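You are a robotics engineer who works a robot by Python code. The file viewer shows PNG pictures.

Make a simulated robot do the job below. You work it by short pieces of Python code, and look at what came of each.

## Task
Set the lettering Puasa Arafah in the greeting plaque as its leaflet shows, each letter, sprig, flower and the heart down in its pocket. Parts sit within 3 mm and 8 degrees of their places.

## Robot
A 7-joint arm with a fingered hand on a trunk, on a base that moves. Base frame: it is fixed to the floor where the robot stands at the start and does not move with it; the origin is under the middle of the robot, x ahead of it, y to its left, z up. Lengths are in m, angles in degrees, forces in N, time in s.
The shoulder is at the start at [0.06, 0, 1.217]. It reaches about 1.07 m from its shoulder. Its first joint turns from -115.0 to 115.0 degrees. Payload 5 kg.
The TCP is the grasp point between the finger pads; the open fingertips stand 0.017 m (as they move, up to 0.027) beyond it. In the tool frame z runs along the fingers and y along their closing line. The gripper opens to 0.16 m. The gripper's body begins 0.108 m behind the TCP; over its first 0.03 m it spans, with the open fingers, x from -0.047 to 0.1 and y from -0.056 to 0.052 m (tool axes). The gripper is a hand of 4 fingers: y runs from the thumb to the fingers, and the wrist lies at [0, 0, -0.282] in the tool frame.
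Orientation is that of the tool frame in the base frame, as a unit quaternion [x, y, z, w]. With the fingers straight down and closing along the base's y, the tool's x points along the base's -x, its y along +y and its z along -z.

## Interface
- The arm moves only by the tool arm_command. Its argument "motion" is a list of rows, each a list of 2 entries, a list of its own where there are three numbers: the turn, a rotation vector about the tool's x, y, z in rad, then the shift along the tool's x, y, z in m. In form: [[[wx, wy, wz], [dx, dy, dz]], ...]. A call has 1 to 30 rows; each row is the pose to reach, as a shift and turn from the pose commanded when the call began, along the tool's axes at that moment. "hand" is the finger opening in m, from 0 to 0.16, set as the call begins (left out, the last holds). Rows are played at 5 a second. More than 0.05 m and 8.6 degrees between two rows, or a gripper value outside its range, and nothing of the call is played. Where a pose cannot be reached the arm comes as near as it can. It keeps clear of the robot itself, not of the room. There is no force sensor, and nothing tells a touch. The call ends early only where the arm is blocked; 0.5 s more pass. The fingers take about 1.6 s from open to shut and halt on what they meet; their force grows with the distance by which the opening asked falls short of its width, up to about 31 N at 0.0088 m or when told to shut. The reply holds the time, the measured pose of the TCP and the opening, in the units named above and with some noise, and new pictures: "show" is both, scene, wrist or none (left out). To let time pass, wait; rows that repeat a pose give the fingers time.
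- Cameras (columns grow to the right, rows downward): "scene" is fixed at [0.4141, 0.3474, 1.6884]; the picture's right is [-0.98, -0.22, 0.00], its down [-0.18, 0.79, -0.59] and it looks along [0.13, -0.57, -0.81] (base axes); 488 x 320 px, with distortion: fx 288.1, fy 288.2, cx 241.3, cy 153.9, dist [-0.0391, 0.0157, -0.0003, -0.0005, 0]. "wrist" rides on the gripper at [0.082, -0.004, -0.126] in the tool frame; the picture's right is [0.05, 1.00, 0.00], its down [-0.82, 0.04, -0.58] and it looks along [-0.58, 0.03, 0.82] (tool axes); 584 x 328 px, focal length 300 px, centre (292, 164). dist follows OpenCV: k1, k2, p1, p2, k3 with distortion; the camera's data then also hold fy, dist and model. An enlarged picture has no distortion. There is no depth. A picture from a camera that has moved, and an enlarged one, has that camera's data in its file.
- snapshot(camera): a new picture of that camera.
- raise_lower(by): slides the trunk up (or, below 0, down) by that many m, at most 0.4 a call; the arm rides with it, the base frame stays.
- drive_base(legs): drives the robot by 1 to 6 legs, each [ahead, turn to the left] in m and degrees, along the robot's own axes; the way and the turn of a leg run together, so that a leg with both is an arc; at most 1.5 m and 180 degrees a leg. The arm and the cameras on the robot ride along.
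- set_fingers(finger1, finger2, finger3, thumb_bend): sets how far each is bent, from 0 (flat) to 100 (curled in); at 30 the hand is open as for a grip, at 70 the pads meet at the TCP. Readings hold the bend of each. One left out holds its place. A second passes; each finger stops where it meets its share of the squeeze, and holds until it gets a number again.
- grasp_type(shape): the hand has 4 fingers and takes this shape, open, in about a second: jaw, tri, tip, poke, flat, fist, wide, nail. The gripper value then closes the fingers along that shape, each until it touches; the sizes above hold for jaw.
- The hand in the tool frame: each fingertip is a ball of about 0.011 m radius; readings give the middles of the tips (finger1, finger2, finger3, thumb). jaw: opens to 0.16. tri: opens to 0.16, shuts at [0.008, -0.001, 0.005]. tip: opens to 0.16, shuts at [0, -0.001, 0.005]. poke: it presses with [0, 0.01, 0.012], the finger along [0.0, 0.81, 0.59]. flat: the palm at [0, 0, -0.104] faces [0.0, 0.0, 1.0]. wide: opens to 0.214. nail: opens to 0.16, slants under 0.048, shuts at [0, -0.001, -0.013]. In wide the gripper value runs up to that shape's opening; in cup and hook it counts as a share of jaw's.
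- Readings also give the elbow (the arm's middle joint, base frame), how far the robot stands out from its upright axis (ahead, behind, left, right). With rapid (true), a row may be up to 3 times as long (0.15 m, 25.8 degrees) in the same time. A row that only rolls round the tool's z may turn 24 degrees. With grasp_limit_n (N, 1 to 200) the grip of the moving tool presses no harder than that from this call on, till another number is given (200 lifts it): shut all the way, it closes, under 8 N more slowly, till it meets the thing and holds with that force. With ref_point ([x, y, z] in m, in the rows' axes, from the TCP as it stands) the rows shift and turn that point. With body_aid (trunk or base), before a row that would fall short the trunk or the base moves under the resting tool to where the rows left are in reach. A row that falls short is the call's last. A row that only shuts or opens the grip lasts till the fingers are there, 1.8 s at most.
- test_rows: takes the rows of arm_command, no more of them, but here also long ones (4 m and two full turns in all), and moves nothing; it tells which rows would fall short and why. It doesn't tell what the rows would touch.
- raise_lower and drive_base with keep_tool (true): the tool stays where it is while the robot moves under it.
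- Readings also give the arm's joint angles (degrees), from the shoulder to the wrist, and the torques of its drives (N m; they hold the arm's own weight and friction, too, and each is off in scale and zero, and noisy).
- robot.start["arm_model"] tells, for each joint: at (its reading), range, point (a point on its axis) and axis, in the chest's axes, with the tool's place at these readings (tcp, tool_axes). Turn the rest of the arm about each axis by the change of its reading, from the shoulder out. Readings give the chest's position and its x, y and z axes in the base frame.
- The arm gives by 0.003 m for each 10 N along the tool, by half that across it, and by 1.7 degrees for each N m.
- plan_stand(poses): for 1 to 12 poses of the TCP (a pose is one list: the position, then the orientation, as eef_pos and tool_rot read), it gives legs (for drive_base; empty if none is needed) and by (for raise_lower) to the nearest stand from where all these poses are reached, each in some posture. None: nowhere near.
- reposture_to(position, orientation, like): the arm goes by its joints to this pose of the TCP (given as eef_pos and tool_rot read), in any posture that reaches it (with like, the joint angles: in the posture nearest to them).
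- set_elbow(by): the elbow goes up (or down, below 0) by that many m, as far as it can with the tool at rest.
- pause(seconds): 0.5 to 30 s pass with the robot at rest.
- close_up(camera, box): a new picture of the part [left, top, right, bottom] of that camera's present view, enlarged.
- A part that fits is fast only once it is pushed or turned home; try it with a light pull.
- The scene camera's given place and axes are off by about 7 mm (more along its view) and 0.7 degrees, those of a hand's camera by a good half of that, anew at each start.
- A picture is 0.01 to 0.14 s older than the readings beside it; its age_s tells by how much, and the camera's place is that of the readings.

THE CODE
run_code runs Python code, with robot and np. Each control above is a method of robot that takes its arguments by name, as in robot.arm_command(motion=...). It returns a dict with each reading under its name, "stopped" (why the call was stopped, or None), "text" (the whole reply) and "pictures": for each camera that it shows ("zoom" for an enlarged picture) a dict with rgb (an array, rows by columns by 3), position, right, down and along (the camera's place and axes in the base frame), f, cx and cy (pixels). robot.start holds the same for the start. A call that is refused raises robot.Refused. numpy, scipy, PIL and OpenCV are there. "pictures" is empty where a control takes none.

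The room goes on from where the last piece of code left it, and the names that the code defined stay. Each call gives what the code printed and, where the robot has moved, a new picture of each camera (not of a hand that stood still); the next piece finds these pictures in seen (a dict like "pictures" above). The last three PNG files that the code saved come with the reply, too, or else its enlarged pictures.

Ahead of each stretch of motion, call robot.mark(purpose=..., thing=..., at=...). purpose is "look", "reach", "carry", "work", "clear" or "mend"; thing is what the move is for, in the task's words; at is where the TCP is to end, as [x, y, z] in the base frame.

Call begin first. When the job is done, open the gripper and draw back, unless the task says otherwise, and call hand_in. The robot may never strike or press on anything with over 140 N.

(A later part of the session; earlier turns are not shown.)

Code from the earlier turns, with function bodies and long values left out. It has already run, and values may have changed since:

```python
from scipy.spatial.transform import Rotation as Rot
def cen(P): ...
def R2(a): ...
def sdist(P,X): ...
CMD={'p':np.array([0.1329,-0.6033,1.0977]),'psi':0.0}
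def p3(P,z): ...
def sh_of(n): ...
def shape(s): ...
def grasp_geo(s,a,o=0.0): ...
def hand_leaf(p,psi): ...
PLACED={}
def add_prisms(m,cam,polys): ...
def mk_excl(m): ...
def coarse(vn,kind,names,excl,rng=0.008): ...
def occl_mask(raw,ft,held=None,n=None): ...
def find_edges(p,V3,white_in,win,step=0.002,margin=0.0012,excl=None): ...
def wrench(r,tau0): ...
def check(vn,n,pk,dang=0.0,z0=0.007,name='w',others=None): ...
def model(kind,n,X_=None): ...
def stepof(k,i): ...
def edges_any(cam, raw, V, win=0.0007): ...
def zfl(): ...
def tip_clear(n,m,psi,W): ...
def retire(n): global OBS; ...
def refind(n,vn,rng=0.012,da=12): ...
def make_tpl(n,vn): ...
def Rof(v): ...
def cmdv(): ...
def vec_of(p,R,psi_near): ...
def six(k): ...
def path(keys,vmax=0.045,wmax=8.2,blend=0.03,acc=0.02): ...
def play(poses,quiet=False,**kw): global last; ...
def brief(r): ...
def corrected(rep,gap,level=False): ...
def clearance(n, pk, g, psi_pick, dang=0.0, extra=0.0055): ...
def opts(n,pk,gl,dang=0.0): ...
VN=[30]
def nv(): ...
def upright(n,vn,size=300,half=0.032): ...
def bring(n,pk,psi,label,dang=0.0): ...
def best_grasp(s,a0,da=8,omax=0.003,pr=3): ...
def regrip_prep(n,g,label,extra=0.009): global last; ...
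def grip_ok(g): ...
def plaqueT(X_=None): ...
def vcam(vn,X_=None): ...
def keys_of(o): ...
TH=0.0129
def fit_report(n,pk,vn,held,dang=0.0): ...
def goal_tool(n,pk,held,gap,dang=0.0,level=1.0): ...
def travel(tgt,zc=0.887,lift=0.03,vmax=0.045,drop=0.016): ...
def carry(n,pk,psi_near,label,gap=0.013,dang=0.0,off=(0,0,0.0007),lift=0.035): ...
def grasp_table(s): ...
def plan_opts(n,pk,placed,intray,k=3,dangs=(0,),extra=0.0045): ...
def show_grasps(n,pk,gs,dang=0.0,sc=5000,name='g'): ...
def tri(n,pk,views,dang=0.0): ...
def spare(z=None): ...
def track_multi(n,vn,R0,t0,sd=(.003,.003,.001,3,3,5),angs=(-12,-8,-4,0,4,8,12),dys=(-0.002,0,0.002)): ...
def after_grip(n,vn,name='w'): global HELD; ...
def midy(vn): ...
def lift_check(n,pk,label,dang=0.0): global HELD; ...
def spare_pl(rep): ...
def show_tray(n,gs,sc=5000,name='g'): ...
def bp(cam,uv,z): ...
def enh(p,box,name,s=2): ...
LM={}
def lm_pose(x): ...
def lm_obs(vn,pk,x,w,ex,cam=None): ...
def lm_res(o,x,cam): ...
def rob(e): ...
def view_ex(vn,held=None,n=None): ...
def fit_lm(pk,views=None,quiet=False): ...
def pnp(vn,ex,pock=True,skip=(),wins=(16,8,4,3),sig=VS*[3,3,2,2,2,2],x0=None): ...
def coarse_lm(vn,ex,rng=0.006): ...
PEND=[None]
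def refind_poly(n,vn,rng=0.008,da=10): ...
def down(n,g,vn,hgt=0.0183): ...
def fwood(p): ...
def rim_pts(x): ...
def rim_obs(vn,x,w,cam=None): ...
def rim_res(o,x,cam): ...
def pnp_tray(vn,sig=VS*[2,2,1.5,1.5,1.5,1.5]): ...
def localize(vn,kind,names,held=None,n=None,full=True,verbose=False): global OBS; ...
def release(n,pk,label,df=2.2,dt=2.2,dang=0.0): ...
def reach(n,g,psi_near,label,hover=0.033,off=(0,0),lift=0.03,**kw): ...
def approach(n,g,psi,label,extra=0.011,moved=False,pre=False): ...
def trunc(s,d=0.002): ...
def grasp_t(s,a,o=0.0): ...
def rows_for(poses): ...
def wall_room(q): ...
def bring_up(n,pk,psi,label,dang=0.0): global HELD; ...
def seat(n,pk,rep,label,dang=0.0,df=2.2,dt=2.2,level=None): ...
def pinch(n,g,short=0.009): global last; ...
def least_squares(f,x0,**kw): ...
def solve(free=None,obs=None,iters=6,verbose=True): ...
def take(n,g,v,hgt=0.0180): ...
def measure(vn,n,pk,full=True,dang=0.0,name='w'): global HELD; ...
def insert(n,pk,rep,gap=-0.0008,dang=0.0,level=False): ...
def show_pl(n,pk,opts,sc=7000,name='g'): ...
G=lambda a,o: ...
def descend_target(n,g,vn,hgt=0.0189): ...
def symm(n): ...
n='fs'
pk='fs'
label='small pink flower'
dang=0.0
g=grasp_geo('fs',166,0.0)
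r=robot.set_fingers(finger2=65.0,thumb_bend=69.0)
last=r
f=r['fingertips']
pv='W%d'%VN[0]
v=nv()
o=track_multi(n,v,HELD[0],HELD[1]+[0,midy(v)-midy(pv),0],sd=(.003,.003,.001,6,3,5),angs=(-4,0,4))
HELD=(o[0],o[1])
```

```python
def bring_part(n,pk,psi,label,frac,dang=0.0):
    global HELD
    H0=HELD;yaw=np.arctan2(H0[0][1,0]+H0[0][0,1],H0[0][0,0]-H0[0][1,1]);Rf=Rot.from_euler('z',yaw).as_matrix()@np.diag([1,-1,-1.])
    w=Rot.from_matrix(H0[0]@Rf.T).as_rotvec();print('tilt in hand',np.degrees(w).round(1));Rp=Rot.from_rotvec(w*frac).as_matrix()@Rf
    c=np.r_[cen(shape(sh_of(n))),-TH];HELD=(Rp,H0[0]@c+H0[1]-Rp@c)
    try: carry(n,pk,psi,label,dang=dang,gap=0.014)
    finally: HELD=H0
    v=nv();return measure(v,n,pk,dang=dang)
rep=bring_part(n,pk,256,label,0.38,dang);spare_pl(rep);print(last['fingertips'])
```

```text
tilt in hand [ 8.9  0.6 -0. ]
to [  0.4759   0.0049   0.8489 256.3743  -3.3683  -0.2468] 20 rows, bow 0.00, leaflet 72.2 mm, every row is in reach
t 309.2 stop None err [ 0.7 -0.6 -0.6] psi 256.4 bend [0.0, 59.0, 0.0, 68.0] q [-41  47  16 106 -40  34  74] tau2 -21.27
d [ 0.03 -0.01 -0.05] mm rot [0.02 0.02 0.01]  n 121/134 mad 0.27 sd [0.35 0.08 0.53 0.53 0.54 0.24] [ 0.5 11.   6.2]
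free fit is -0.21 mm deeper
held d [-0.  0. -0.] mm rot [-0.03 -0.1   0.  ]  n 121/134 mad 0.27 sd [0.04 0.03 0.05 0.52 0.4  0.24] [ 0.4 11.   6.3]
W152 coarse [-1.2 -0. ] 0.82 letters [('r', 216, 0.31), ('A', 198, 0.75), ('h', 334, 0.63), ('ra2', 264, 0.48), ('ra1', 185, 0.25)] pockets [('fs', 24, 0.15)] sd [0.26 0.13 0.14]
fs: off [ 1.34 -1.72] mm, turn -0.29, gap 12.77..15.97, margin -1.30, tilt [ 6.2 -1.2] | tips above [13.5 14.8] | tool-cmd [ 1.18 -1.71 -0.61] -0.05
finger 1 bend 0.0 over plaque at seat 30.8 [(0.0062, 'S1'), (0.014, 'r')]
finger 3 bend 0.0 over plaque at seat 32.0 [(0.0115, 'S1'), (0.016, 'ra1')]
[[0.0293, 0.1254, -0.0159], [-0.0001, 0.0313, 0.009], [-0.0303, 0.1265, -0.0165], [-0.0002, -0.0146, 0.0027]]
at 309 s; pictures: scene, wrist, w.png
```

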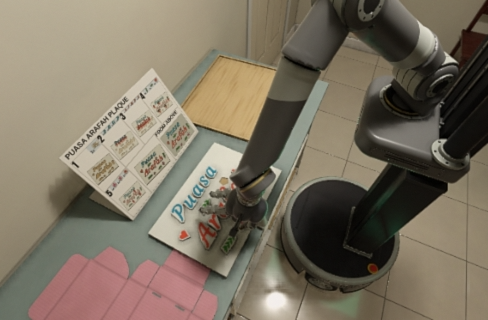

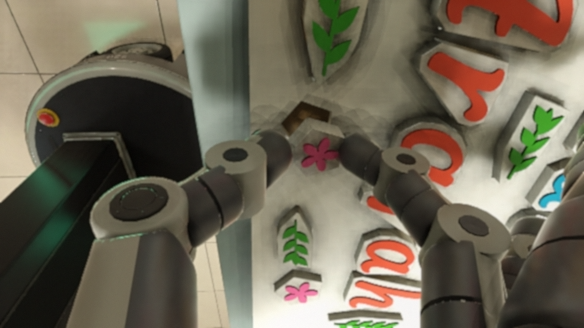

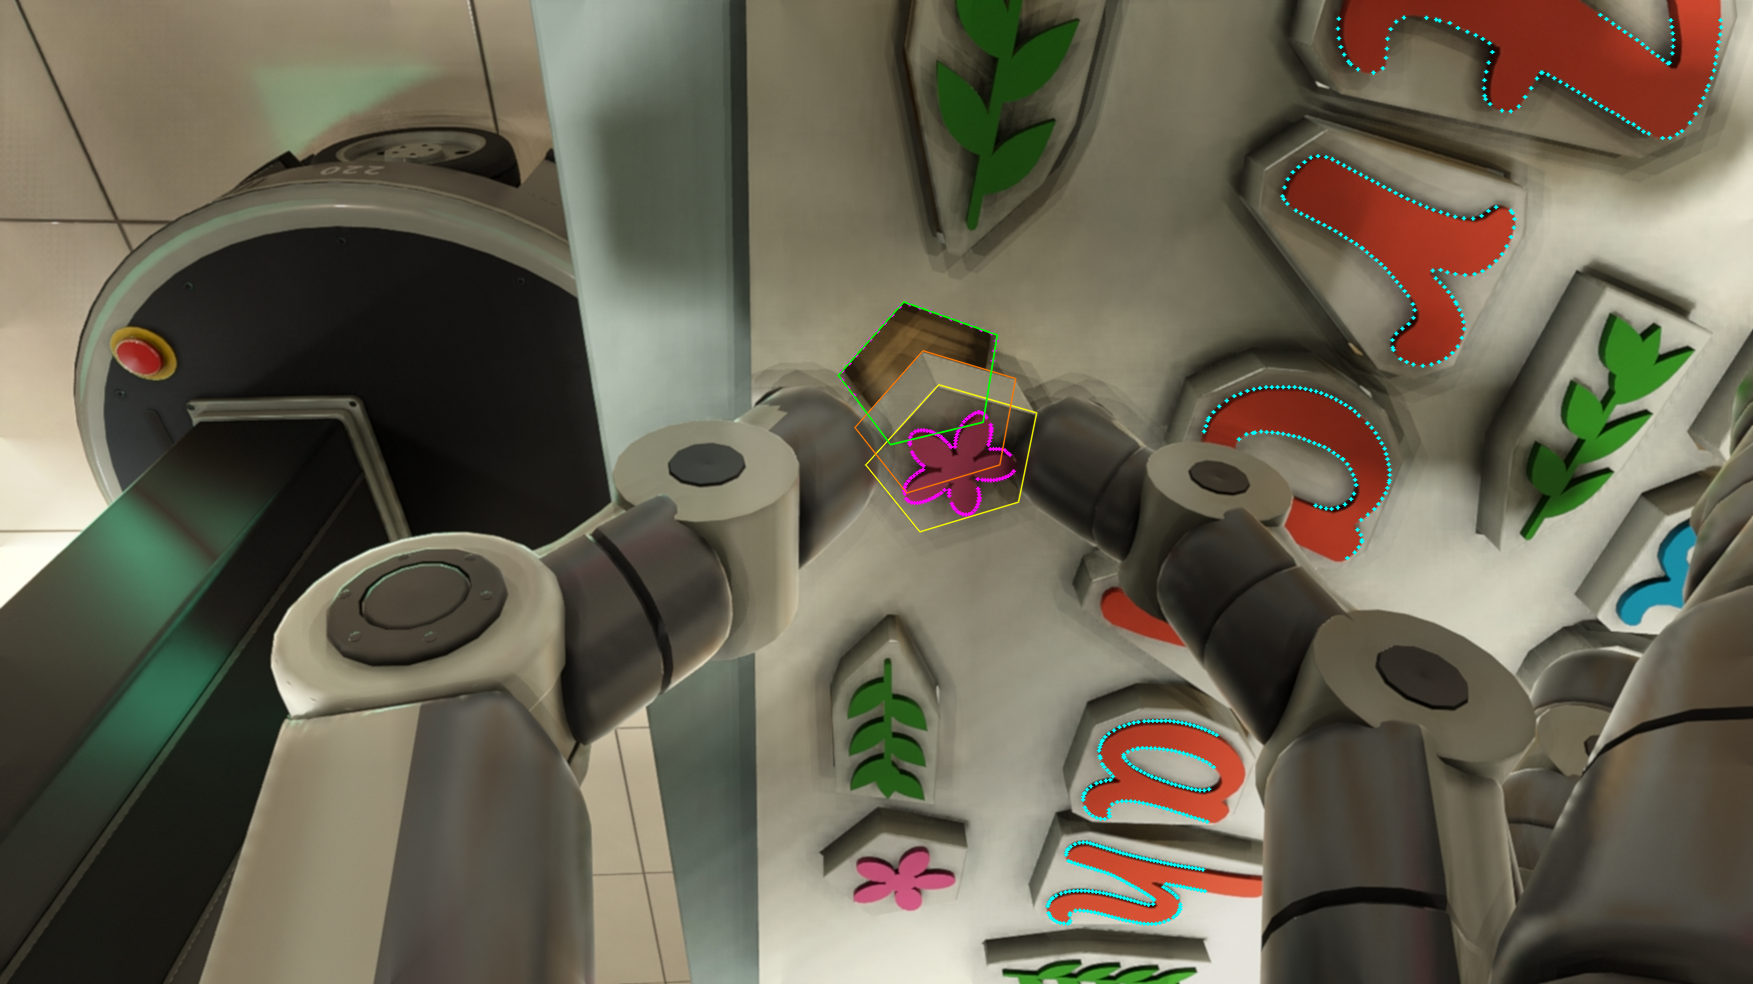

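```python
def corrected(rep,gap,level=False):
    D=Rot.from_euler('z',-rep['ea'],degrees=True).as_matrix()
    if level:
        ax=np.cross(rep['Rw'][:,2],[0,0,1.]);D=D@Rot.from_rotvec(ax*float(level)).as_matrix()
    cnew=np.r_[rep['c'][:2]-rep['err'],rep['c'][2]+gap-rep['gap']];newtp=cnew+D@(rep['tp']-rep['c'])
    return vec_of(CMD['p']+newtp-rep['tp'],D@Rof(cmdv()),CMD['psi'])
rep['err']=rep['err']+0.00015*rep['Rt'][:2,1]
rep=insert(n,pk,rep,0.0003,dang,0.2)
```

```text
t 310.3 stop None err [ 0.2 -0.7 -0.4] psi 257.0 bend [0.0, 59.0, 0.0, 68.0] q [-44  48  14 106 -41  32  77] tau2 -20.02
d [ 0.08 -0.02 -0.13] mm rot [-0.    0.08  0.01]  n 120/134 mad 0.26 sd [0.34 0.08 0.52 0.51 0.55 0.23] [ 0.7 11.3  5.8]
free fit is -0.50 mm deeper
held d [-0. -0. -0.] mm rot [-0.01 -0.26 -0.  ]  n 120/134 mad 0.26 sd [0.04 0.03 0.05 0.51 0.41 0.23] [ 0.4 11.3  6.2]
W153 coarse [-0.6  0.6] 0.84 letters [('r', 216, 0.31), ('A', 160, 0.88), ('h', 317, 0.62), ('f', 48, 0.71), ('ra2', 231, 0.44), ('ra1', 162, 0.35)] pockets [('fs', 16, 0.21)] sd [0.26 0.14 0.14]
fs: off [-0.42 -0.79] mm, turn 0.35, gap -0.32..2.75, margin -0.30, tilt [ 5.9 -0.4] | tips above [1.1 1.1] | tool-cmd [ 0.38 -1.67  0.05] 0.28
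at 310 s; pictures: scene, wrist, w.png
```

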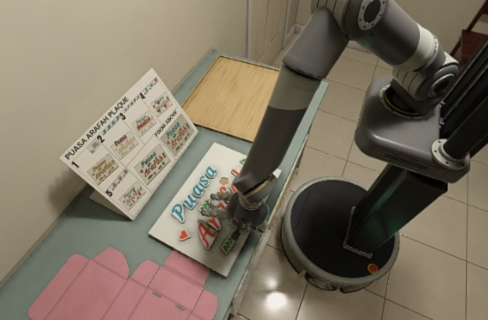

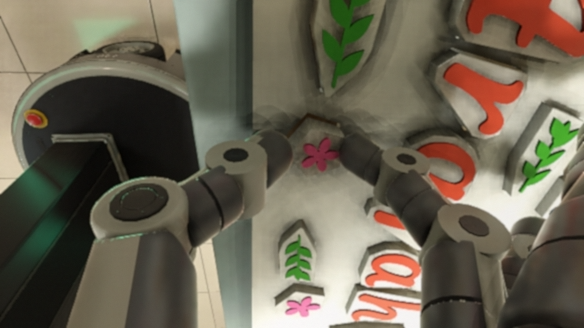

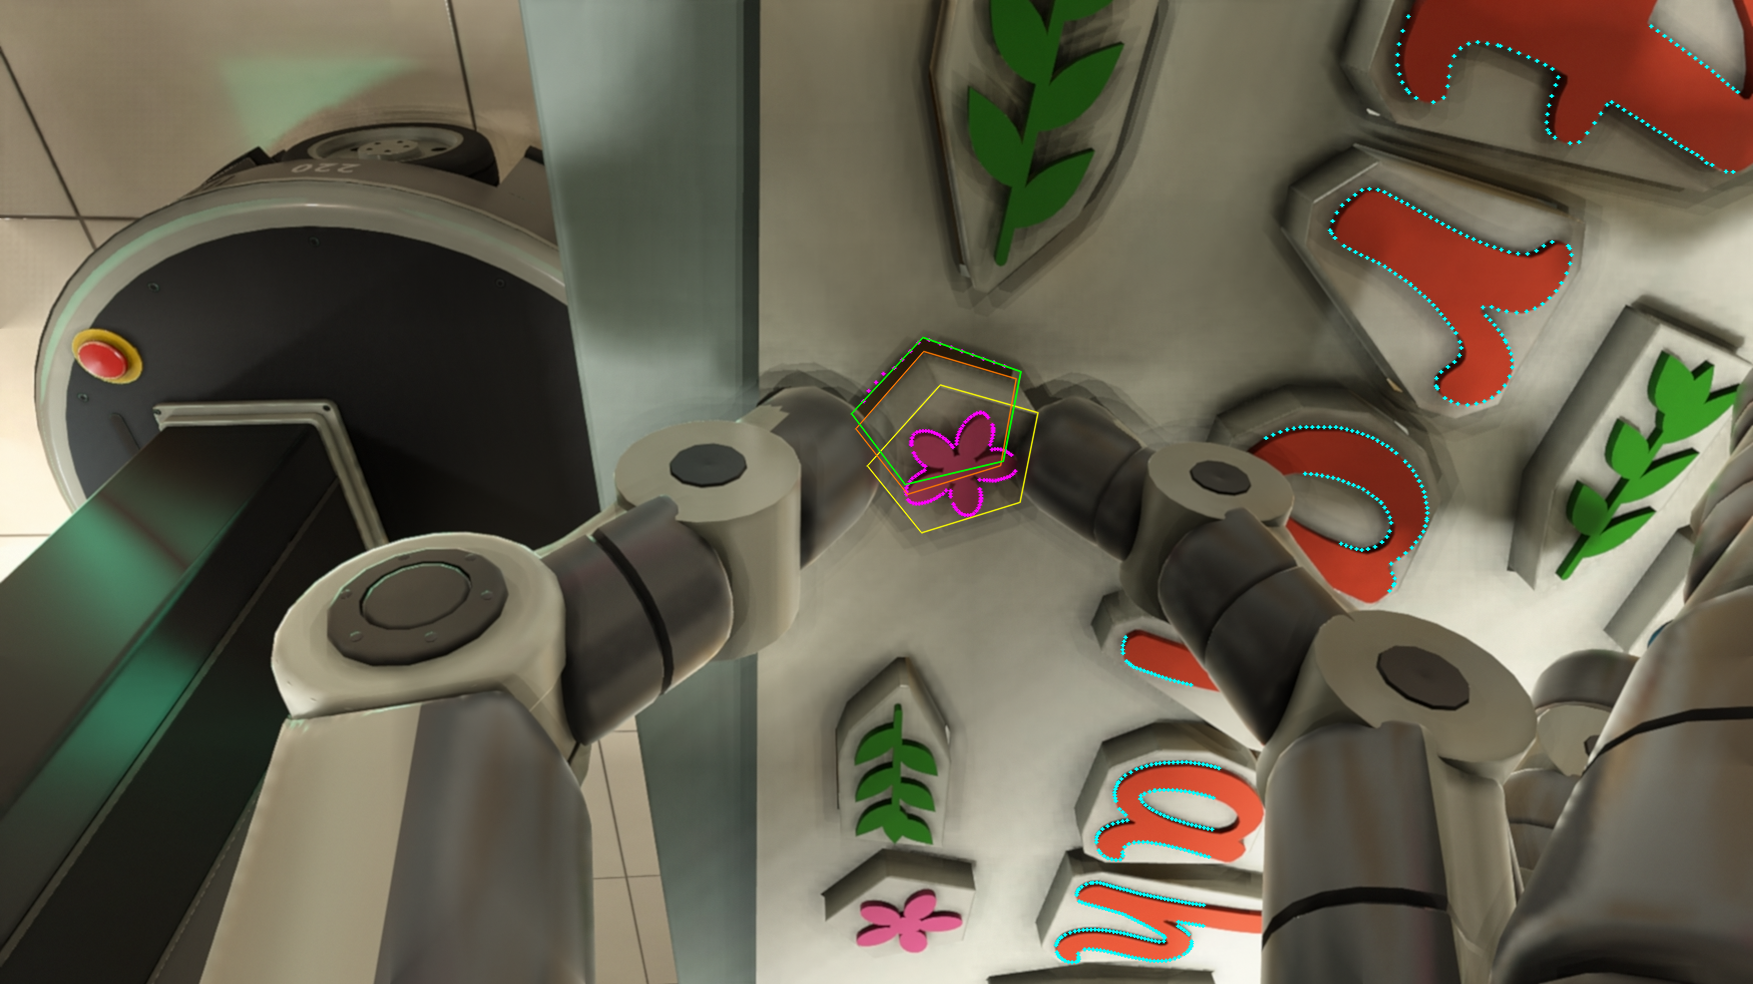

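```python
rep['err']=rep['err']+0.0001*rep['Rt'][:2,1]
rep=insert(n,pk,rep,-0.0001,dang,False)
if rep['marg']>-0.0003 and rep['gap']<0.001: ok=release(n,pk,label,2.4,2.4,dang)
else:print('not released')
```

```text
t 311.2 stop None err [0.4 0.  0.1] psi 256.4 bend [0.0, 59.0, 0.0, 68.0] q [-44  49  14 106 -41  32  77] tau2 -19.97
d [ 0.13 -0.03 -0.2 ] mm rot [0.03 0.15 0.01]  n 120/134 mad 0.27 sd [0.36 0.08 0.54 0.51 0.54 0.24] [ 0.8 11.5  5.5]
free fit is -0.65 mm deeper
held d [-0.  0. -0.] mm rot [-0.03 -0.32  0.  ]  n 120/134 mad 0.25 sd [0.04 0.03 0.05 0.5  0.4  0.23] [ 0.5 11.6  6. ]
W154 coarse [-0.   0.6] 0.84 letters [('r', 216, 0.3), ('A', 163, 0.98), ('h', 311, 0.6), ('f', 48, 0.75), ('ra2', 220, 0.46), ('ra1', 161, 0.37)] pockets [('fs', 7, 0.47)] sd [0.27 0.18 0.16]
fs: off [-0.25  0.41] mm, turn -0.22, gap -0.68..2.90, margin 0.11, tilt [ 6.9 -1. ] | tips above [0.7 1. ] | tool-cmd [ 0.21 -1.47  0.91] 0.15
t 312.5 stop None err [0.4 0.  1. ] psi 256.4 bend [0.0, 56.0, 0.0, 68.0] q [-44  48  14 106 -41  32  77] tau2 -19.59
[0.0004, 0.0327, 0.0086] [0.0002, -0.0142, 0.0024] -> [0.0005, 0.0371, 0.0088] [-0.0006, -0.0153, 0.0045]
W155 coarse [-1.2  1.8] 0.62 letters [('r', 216, 0.29), ('A', 159, 0.94), ('h', 325, 0.62), ('f', 79, 0.7), ('ra2', 251, 0.45), ('ra1', 140, 0.39)] pockets [] sd [0.32 0.21 0.18]
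check fs top above plaque 8.4..8.7 mm off [0.42 0.43] d [0.42 0.43 1.55] mm rot [ 0.03  0.42 -0.2 ]  n 127/134 mad 0.15 sd [0.04 0.32 0.46 0.53 0.53 0.24]
DOWN
at 312 s; pictures: scene, wrist, w.png
```

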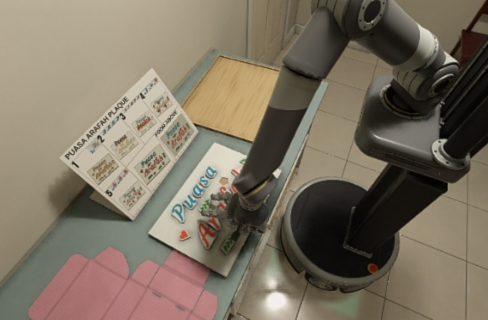

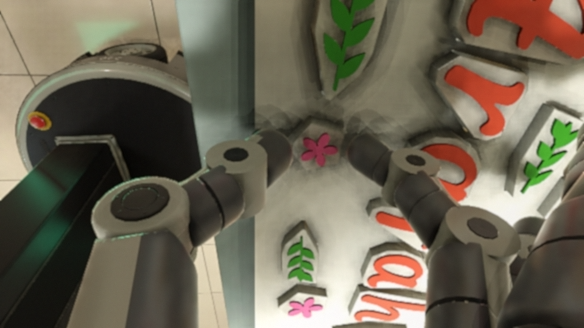

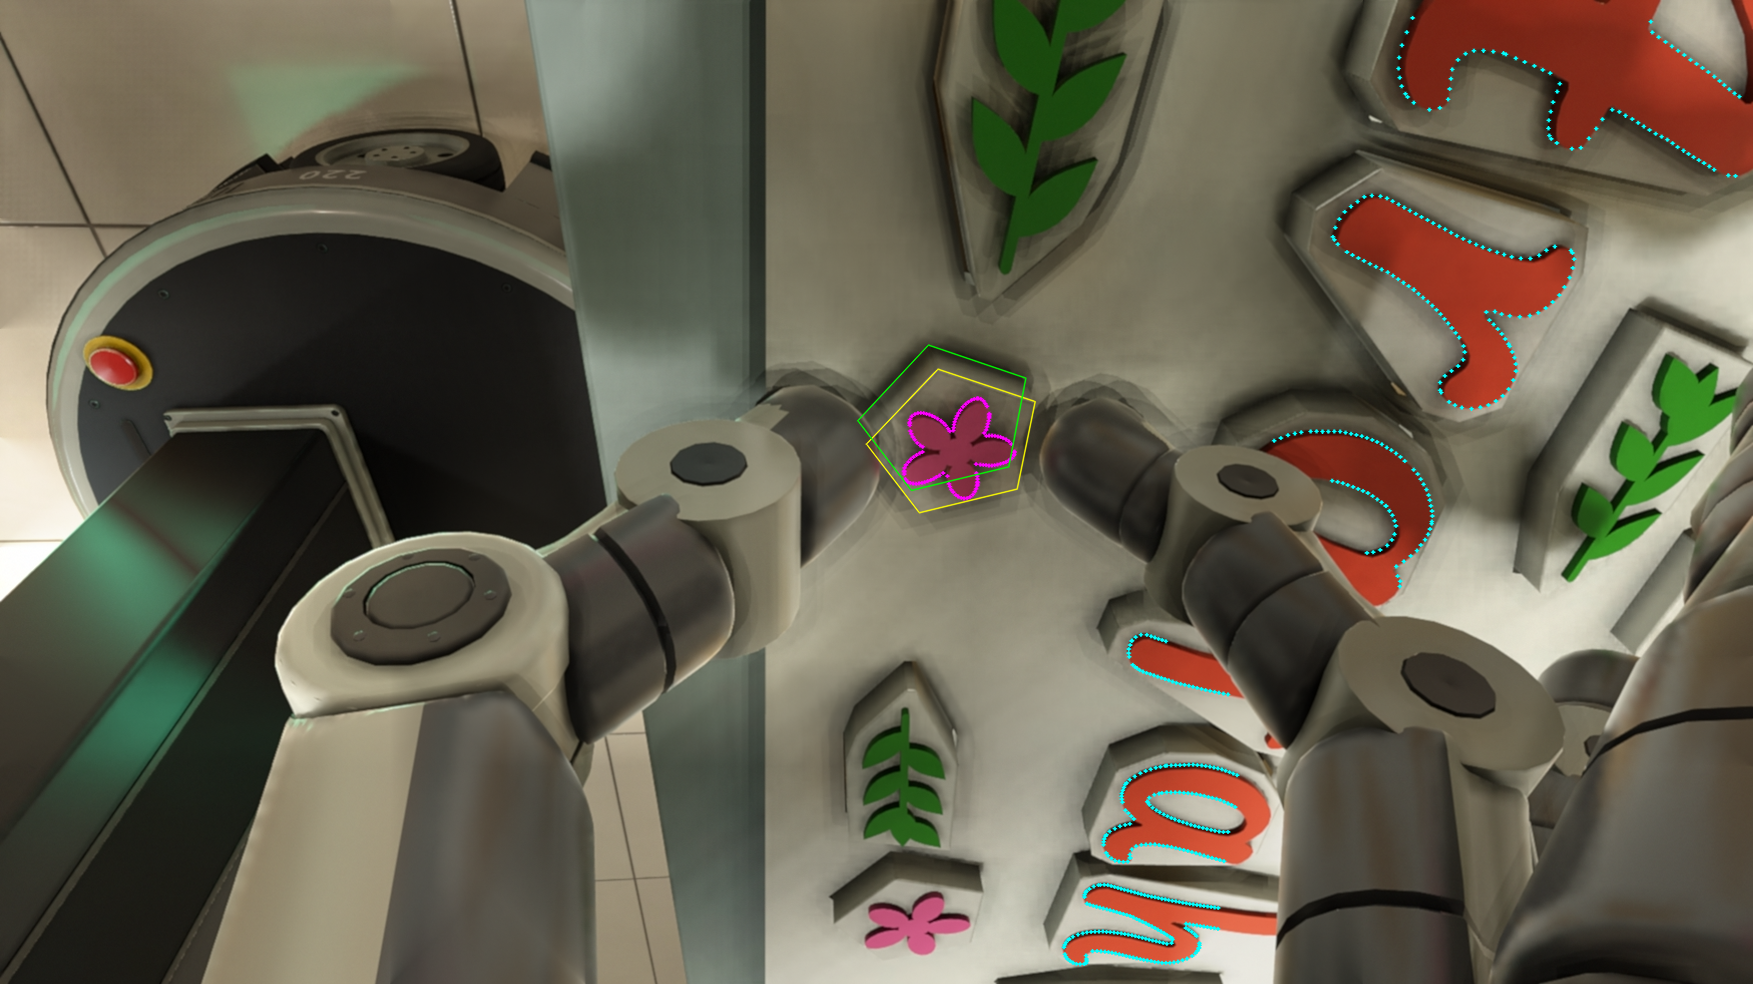

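```python
n='fr';pk='fr';label='red flower';dang=-72.0;g=grasp_geo('fr',104,-0.0038);clearance(n,pk,g,256,dang,extra=0.005)
v=approach(n,g,256,label,extra=0.010,pre=True);spare(zfl()+0.018);symm(n)
```

```text
fr->fr a=104 w=32.5 n=(-3, -11) psi 256 -> 302 | tray f,t [1000. 1000.] rim [ 9.1 12.7] | plaque f,t [8.7 3.3] | leaflet 421 85
t 313.6 stop None err [-0.1 -0.5 -0.8] psi 256.4 bend [0.0, 55.0, 0.0, 67.0] q [-43  45  16 107 -40  35  75] tau2 -20.35
to [  0.4529  -0.7621   0.8616 256.0019   0.       0.    ] 20 rows, bow 0.00, leaflet 161.4 mm, every row is in reach
t 318.1 stop None err [ 2.   2.8 -2.5] psi 255.9 bend [1.0, 59.0, 1.0, 60.0] q [ 55  50  24 101 -43  42 -20] tau2 -21.89
W156 coarse [-0.8 -0.8] 0.4 n 41 mad 0.38 v [ 0.5 -0.6 -0. ] [ 0.04  0.02 -0.01]
  rim 49 mad 0.28 v [ 0.5 -0.5  0.1] tool sd [0.09 0.14 0.2 ]
  rim 47 mad 0.27 v [ 0.5 -0.5  0.1] tool sd [0.09 0.14 0.2 ]
tpl 146
[0.0005, 0.0328, 0.0055] [0.0001, -0.0336, 0.0038] [('fr', 41)]
finger 1 [0.0306, 0.1246, -0.015] bottom z 0.8325 over floor 22.9 nearest (0.11228585067950746, 'fr') rim -41.6
finger 3 [-0.0296, 0.1248, -0.0153] bottom z 0.8327 over floor 23.1 nearest (0.11253392149027569, 'fr') rim 18.4
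5-fold mismatch, centre offset (mm) [0.22 0.2  0.2 ]
at 318 s; pictures: scene, wrist, hov.png
```

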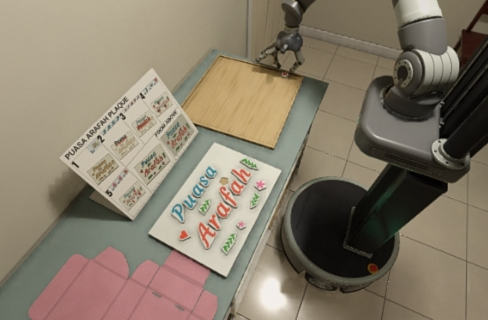

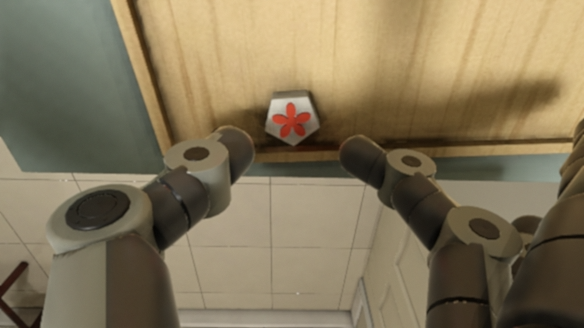

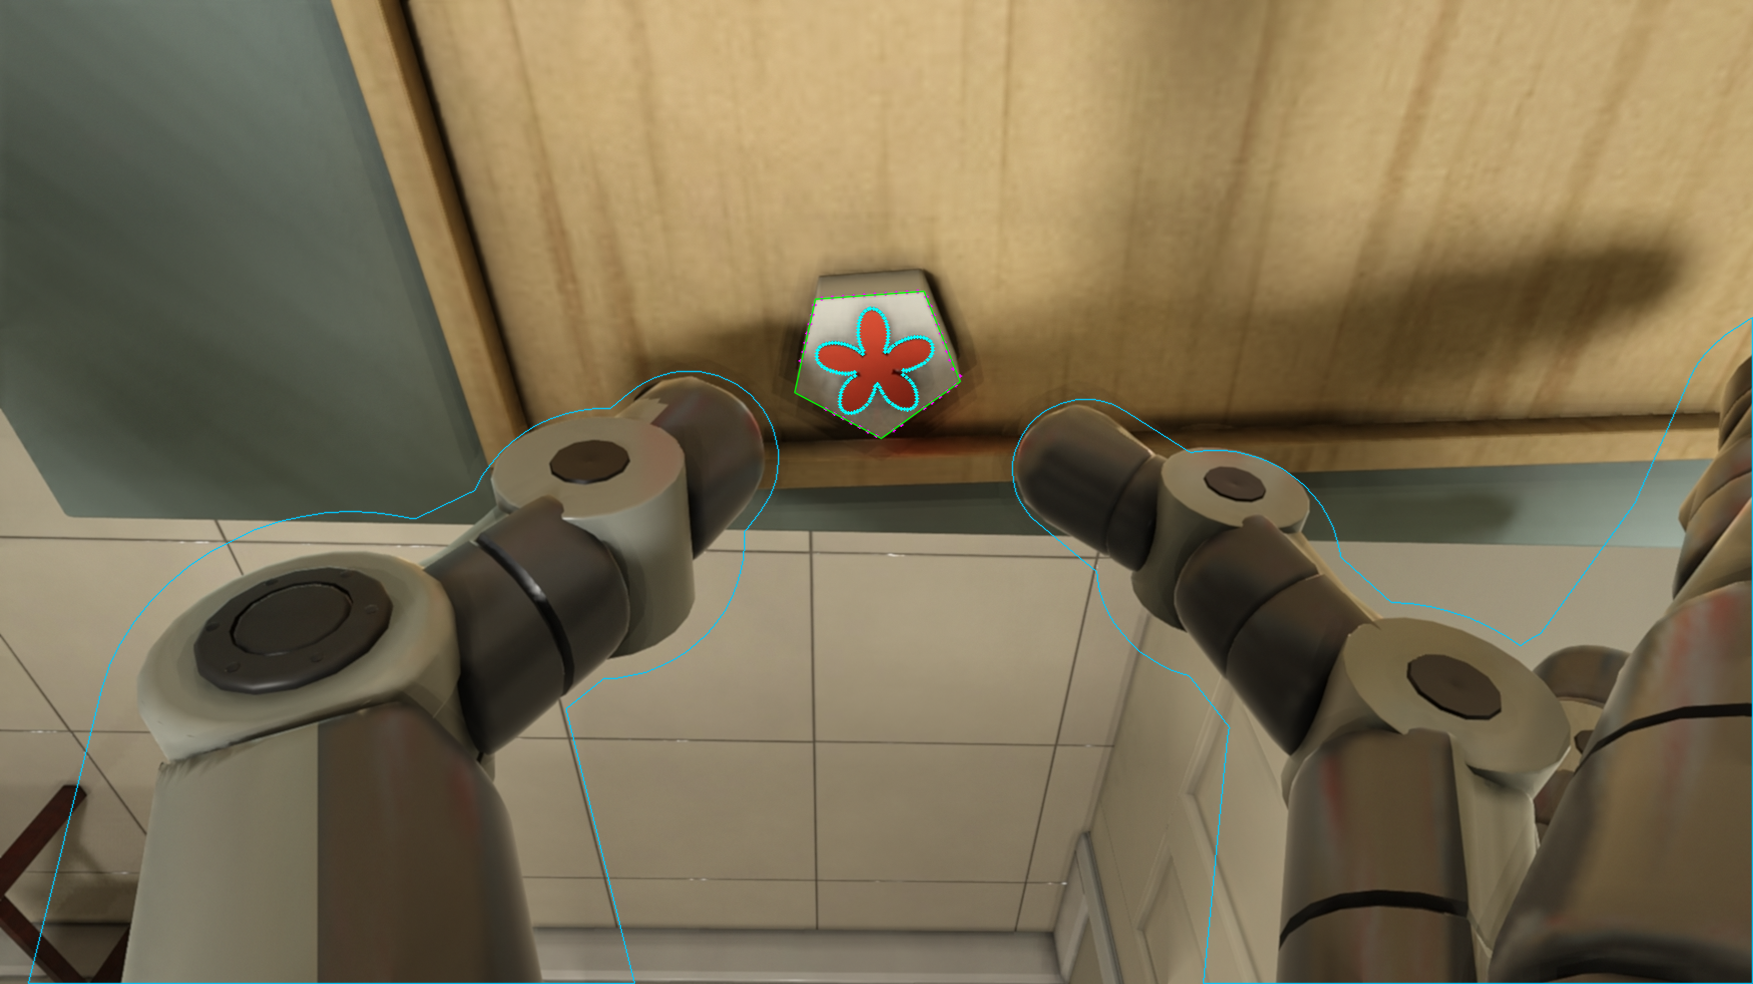

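```python
print([(o_,grasp_geo('fr',104,o_)['n']) for o_ in(-0.007,-0.006,-0.005,-0.004,-0.003,-0.002,-0.001)])
g=grasp_geo('fr',104,-0.0042)
if take(n,g,v,hgt=0.0181):
    print(lift_check(n,pk,label,dang),HELD[1],np.degrees(HELD[0][:2,2]))
```

```text
[(-0.007, (-18, -2)), (-0.006, (-13, -7)), (-0.005, (-8, -11)), (-0.004, (-4, -11)), (-0.003, (1, -11)), (-0.002, (6, -11)), (-0.001, (11, -11))]
e1 [ 2.1  0.9 -2.4] e2 [ 1.2  0.5 -1.9] 0.06 
t 319.6 stop None err [ 0.8 -0.  -2.1] psi 255.9 bend [1.0, 59.0, 1.0, 60.0] q [ 54  53  22 100 -43  39 -19] tau2 -21.72
W157 coarse [ 1.  -1.4] 0.4 n 40 mad 0.55 v [-0.8 -0.6 -0.6] [ 0.04 -0.03 -0.01]
  rim 40 mad 0.29 v [-0.9 -0.3 -0.5] tool sd [0.07 0.11 0.18]
tool-floor 17.9 aim in tool [ 1.3 -0. ] tips [[0.0306, 0.1246, -0.015], [0.0005, 0.0328, 0.0055], [-0.0296, 0.1248, -0.0153], [0.0001, -0.0336, 0.0038]]
hover template here d [-0.04  0.14  0.33] mm rot [-0.29  0.17  0.04]  n 130/146 mad 0.20 sd [0.04 0.21 0.34 0.45 0.48 0.18]
tpl 167
t 320.8 stop None err [ 0.9 -0.  -2. ] psi 255.9 bend [0.0, 62.0, 0.0, 64.0] q [ 54  53  22 100 -43  38 -19] tau2 -21.42
N 64.3 [-0.0001, 0.0266, 0.0068] [-0.0006, -0.0247, 0.0041] centres-w 18.7
d [ 0.02 -0.   -0.04] mm rot [-0.    0.03  0.01]  n 164/167 mad 0.13 sd [0.2  0.03 0.32 0.39 0.36 0.16] [ 5.6 -0.1  5.6]
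moved in pinch [ 0.1  0.9 -0.2] [-0.8  0.  -3. ] seen 0.98
t 321.7 stop None err [-0.5  1.4 -1.1] psi 255.9 bend [0.0, 62.0, 0.0, 64.0] q [ 55  52  23 100 -43  39 -19] tau2 -20.95
[[0.03, 0.1262, -0.0156], [0.0009, 0.0275, 0.0074], [-0.0304, 0.1255, -0.0158], [0.0002, -0.0243, 0.0034]]
d [ 0.01 -0.   -0.02] mm rot [ 0.02 -0.    0.01]  n 155/167 mad 0.13 sd [0.2  0.03 0.31 0.42 0.41 0.17] [5.8 1.6 5.1]
moved in lift [ 0.2  1.7 -0.5] [ 1.5 -0.  -0.2]
True [0.0058 0.0016 0.0051] [0.0608 1.0493]
at 322 s; pictures: scene, wrist, w.png
```

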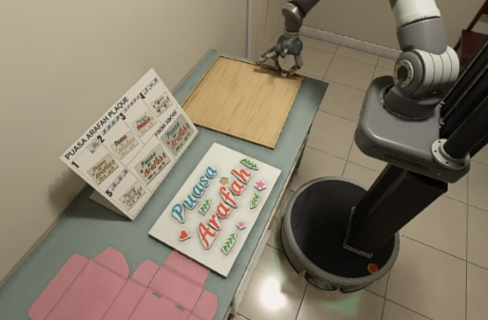

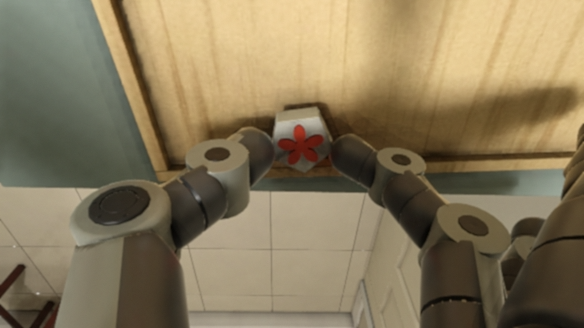

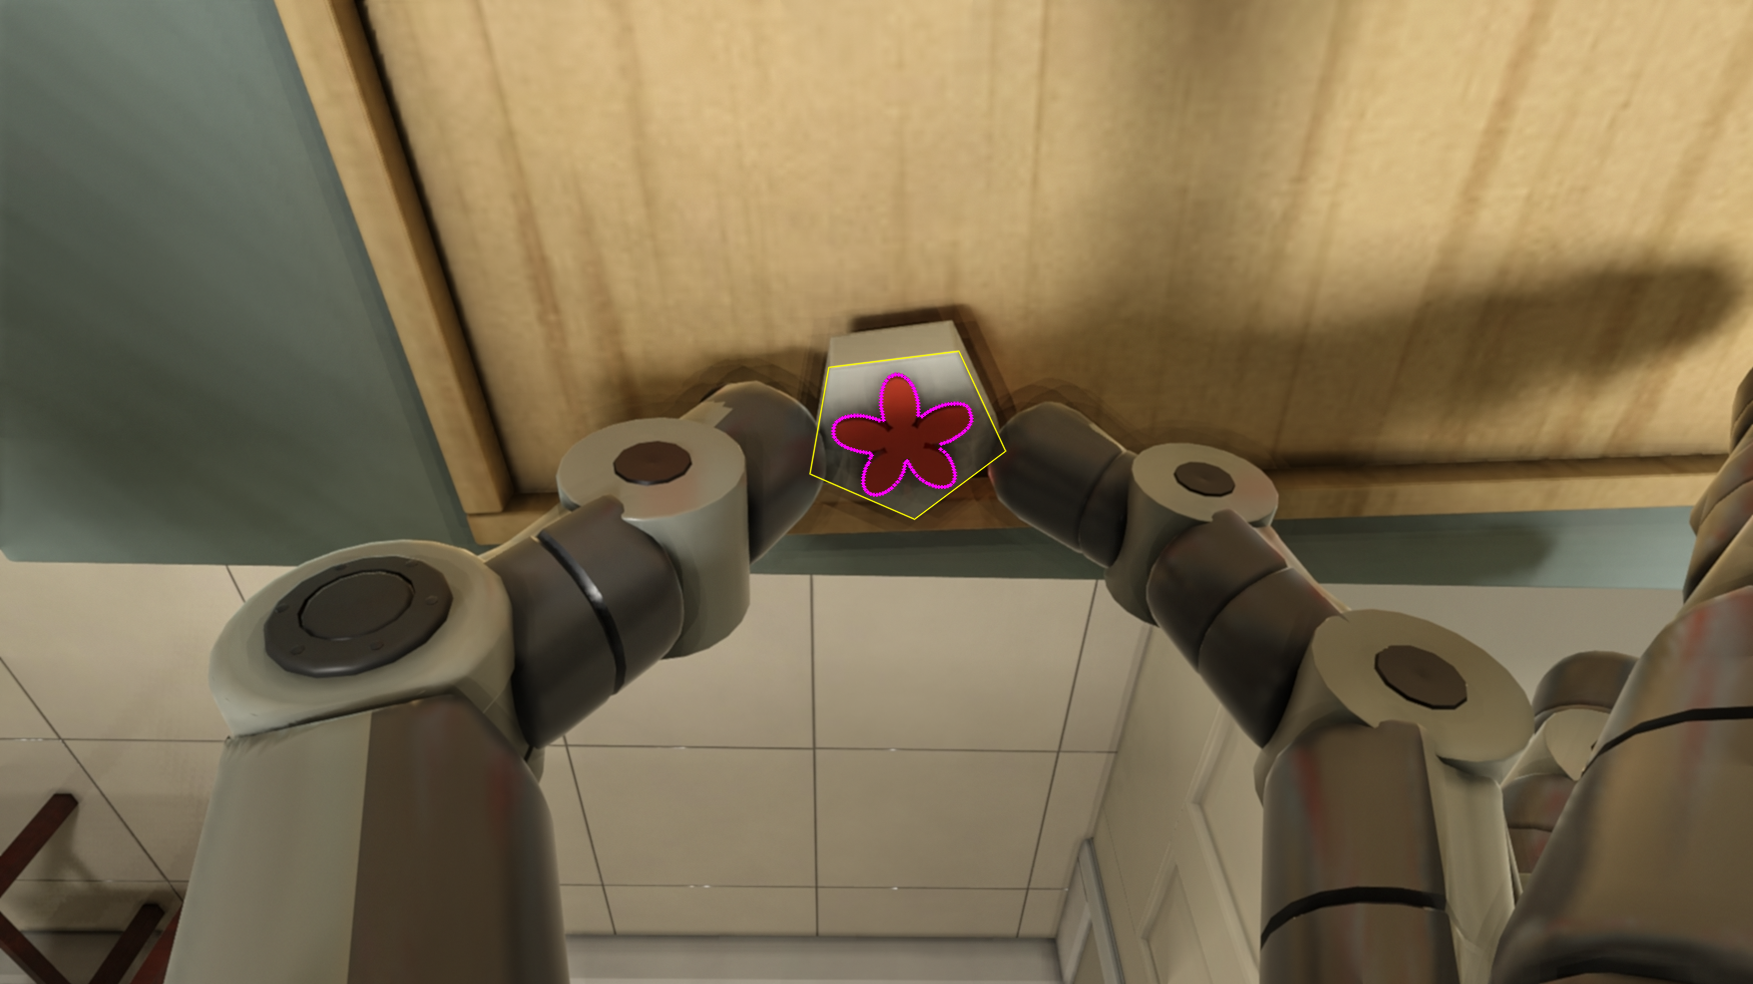

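```python
def tip_room(p,Rt,open_f=0.0,open_t=0.0):
    out=[]
    for i,rad,link,op in((1,0.011,np.array([0,0.015,-0.024]),open_f),(3,0.013,np.array([0,-0.008,-0.023]),-open_t)):
        c=np.array(last['fingertips'][i])*[0,1,1]+[0,op,0];P=(c+np.outer(np.linspace(0,0.6,7),link))@Rt.T+p;best=(9,None)
        for o_ in LM:
            R,t=lm_pose(LM[o_]);S=(p3(shape(sh_of(PLACED[o_])),0)@R.T+t);d=np.maximum(sdist(S[:,:2],P[:,:2]),0);dz=np.maximum(P[:,2]-S[:,2].mean(),0)
            best=min(best,(float(np.hypot(d,dz).min()-rad),o_))
        out.append((round(best[0]*1e3,1),best[1]))
    return out
for da in(-72,0,72,144,-144):
    p,Rt=goal_tool(n,pk,HELD,0.0005,da);print(da,np.round(vec_of(p,Rt,302)[3]),tip_room(p,Rt),tip_room(p,Rt,0.004,0.002))
p,Rt=goal_tool(n,pk,HELD,0.0005,dang);rm=tip_room(p,Rt);assert min(rm[0][0],rm[1][0])>1.5
rep=bring(n,pk,302,label,dang);spare_pl(rep)
```

```text
-72 299.0 [(3.7, 'ba2'), (4.2, 'h')] [(2.7, 'ba2'), (2.6, 'h')]
0 371.0 [(-8.8, 'f'), (9.0, 'ba2')] [(-8.8, 'f'), (8.2, 'ba2')]
72 443.0 [(-7.6, 'ra2'), (0.3, 'ba2')] [(-8.8, 'ra2'), (-1.4, 'ba2')]
144 155.0 [(2.7, 'h'), (-6.1, 'f')] [(-0.6, 'h'), (-6.2, 'f')]
-144 227.0 [(5.1, 'ba2'), (-5.5, 'ra2')] [(2.1, 'ba2'), (-6.3, 'ra2')]
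to [  0.583   -0.148    0.8464 299.0878   0.       0.    ] 18 rows, bow 0.00, leaflet 89.9 mm, every row is in reach
t 325.8 stop None err [-0.6  2.1 -1.4] psi 299.0 bend [0.0, 62.0, 0.0, 64.0] q [ -9  53  31 103 -54  43  14] tau2 -21.14
d [ 0. -0. -0.] mm rot [0.01 0.01 0.  ]  n 156/167 mad 0.21 sd [0.21 0.03 0.33 0.46 0.44 0.18] [5.9 1.8 5. ]
free fit is -0.14 mm deeper
held d [ 0.  0. -0.] mm rot [-0.   -0.08  0.  ]  n 156/167 mad 0.20 sd [0.04 0.02 0.05 0.46 0.34 0.18] [5.9 1.8 5.1]
W160 coarse [0.6 0.6] 0.74 letters [('ba2', 139, 0.24), ('ba1', 277, 0.32), ('u', 108, 0.81), ('s', 106, 0.35), ('h', 335, 0.2), ('f', 182, 0.45), ('ra2', 282, 0.55)] pockets [('fr', 22, 0.25)] sd [0.12 0.21 0.06]
fr: off [-0.05 -0.17] mm, turn 0.25, gap 13.04..13.70, margin 0.31, tilt [0.8 0.8] | tips above [11.7 13.2] | tool-cmd [-0.28 -0.27 -0.35] -0.13
finger 1 bend 0.0 over plaque at seat 22.1 [(-0.0011, 'u'), (0.0108, 'ba1')]
finger 3 bend 0.0 over plaque at seat 22.5 [(0.0344, 'ba1'), (0.0421, 's')]
at 326 s; pictures: scene, wrist, w.png
```

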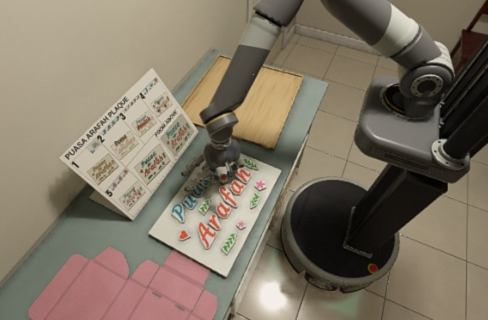

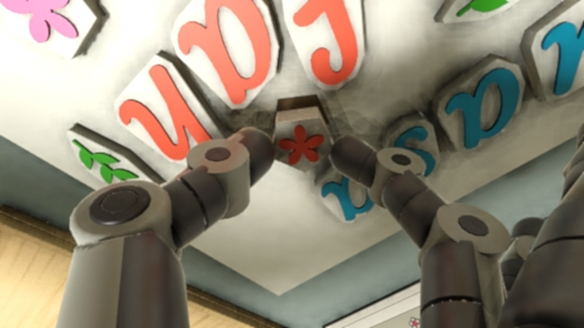

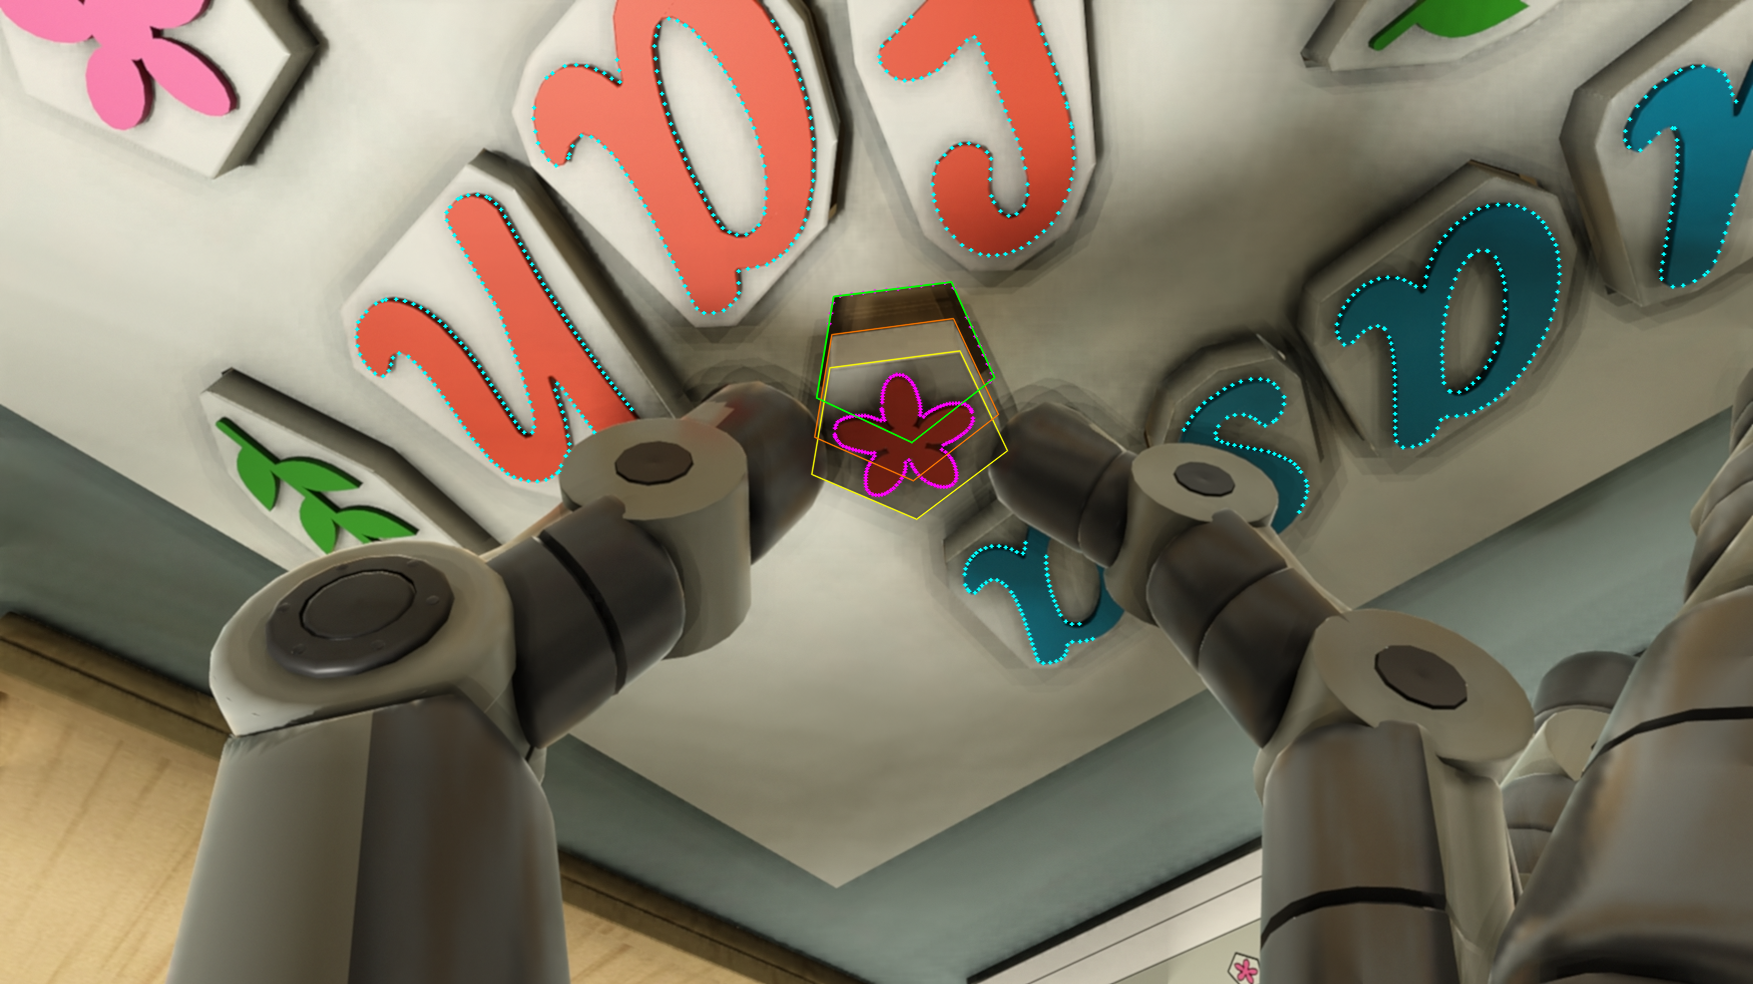

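```python
ok,rep=seat(n,pk,rep,label,dang=dang,df=2.3,dt=1.6)
```

```text
t 326.9 stop None err [-0.9  0.1 -0.5] psi 298.9 bend [0.0, 62.0, 0.0, 64.0] q [ -9  54  30 103 -55  40  16] tau2 -20.49
d [ 0.03 -0.   -0.04] mm rot [0.02 0.05 0.  ]  n 156/167 mad 0.23 sd [0.22 0.03 0.35 0.47 0.44 0.18] [6.1 1.8 4.8]
free fit is -0.31 mm deeper
held d [ 0.  0. -0.] mm rot [-0.04 -0.18  0.01]  n 156/167 mad 0.23 sd [0.04 0.02 0.05 0.47 0.34 0.18] [5.9 1.8 5. ]
W161 coarse [-0.6  1.2] 0.82 letters [('ba2', 168, 0.19), ('ba1', 276, 0.52), ('u', 66, 1.64), ('s', 78, 0.35), ('h', 293, 0.3), ('f', 188, 0.51), ('ra2', 292, 0.68)] pockets [('fr', 15, 0.16)] sd [0.11 0.17 0.05]
fr: off [-0.49 -0.24] mm, turn 0.29, gap 0.87..0.88, margin -0.04, tilt [ 0. -0.] | tips above [-0.5  0.2] | tool-cmd [-0.11 -0.55 -0.44] 0.07
t 328.2 stop None err [-0.4  0.6  0.6] psi 299.1 bend [0.0, 59.0, 0.0, 64.0] q [ -9  54  30 103 -55  40  16] tau2 -20.26
[0.0009, 0.0275, 0.0074] [0.0003, -0.0226, 0.0039] -> [-0.0001, 0.0309, 0.0074] [0.0002, -0.0263, 0.0048]
W162 coarse [ 0.6 -0. ] 0.84 letters [('ba2', 188, 0.32), ('ba1', 279, 0.54), ('u', 67, 1.21), ('s', 74, 0.35), ('h', 279, 0.36), ('f', 188, 0.45), ('ra2', 290, 0.52)] pockets [] sd [0.11 0.17 0.05]
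check fr top above plaque 8.5..8.7 mm off [-0.32  0.34] d [-0.32  0.34  1.58] mm rot [ 0.27 -0.14  0.69]  n 154/167 mad 0.15 sd [0.13 0.17 0.35 0.46 0.47 0.18]
DOWN
at 328 s; pictures: scene, wrist, w.png
```

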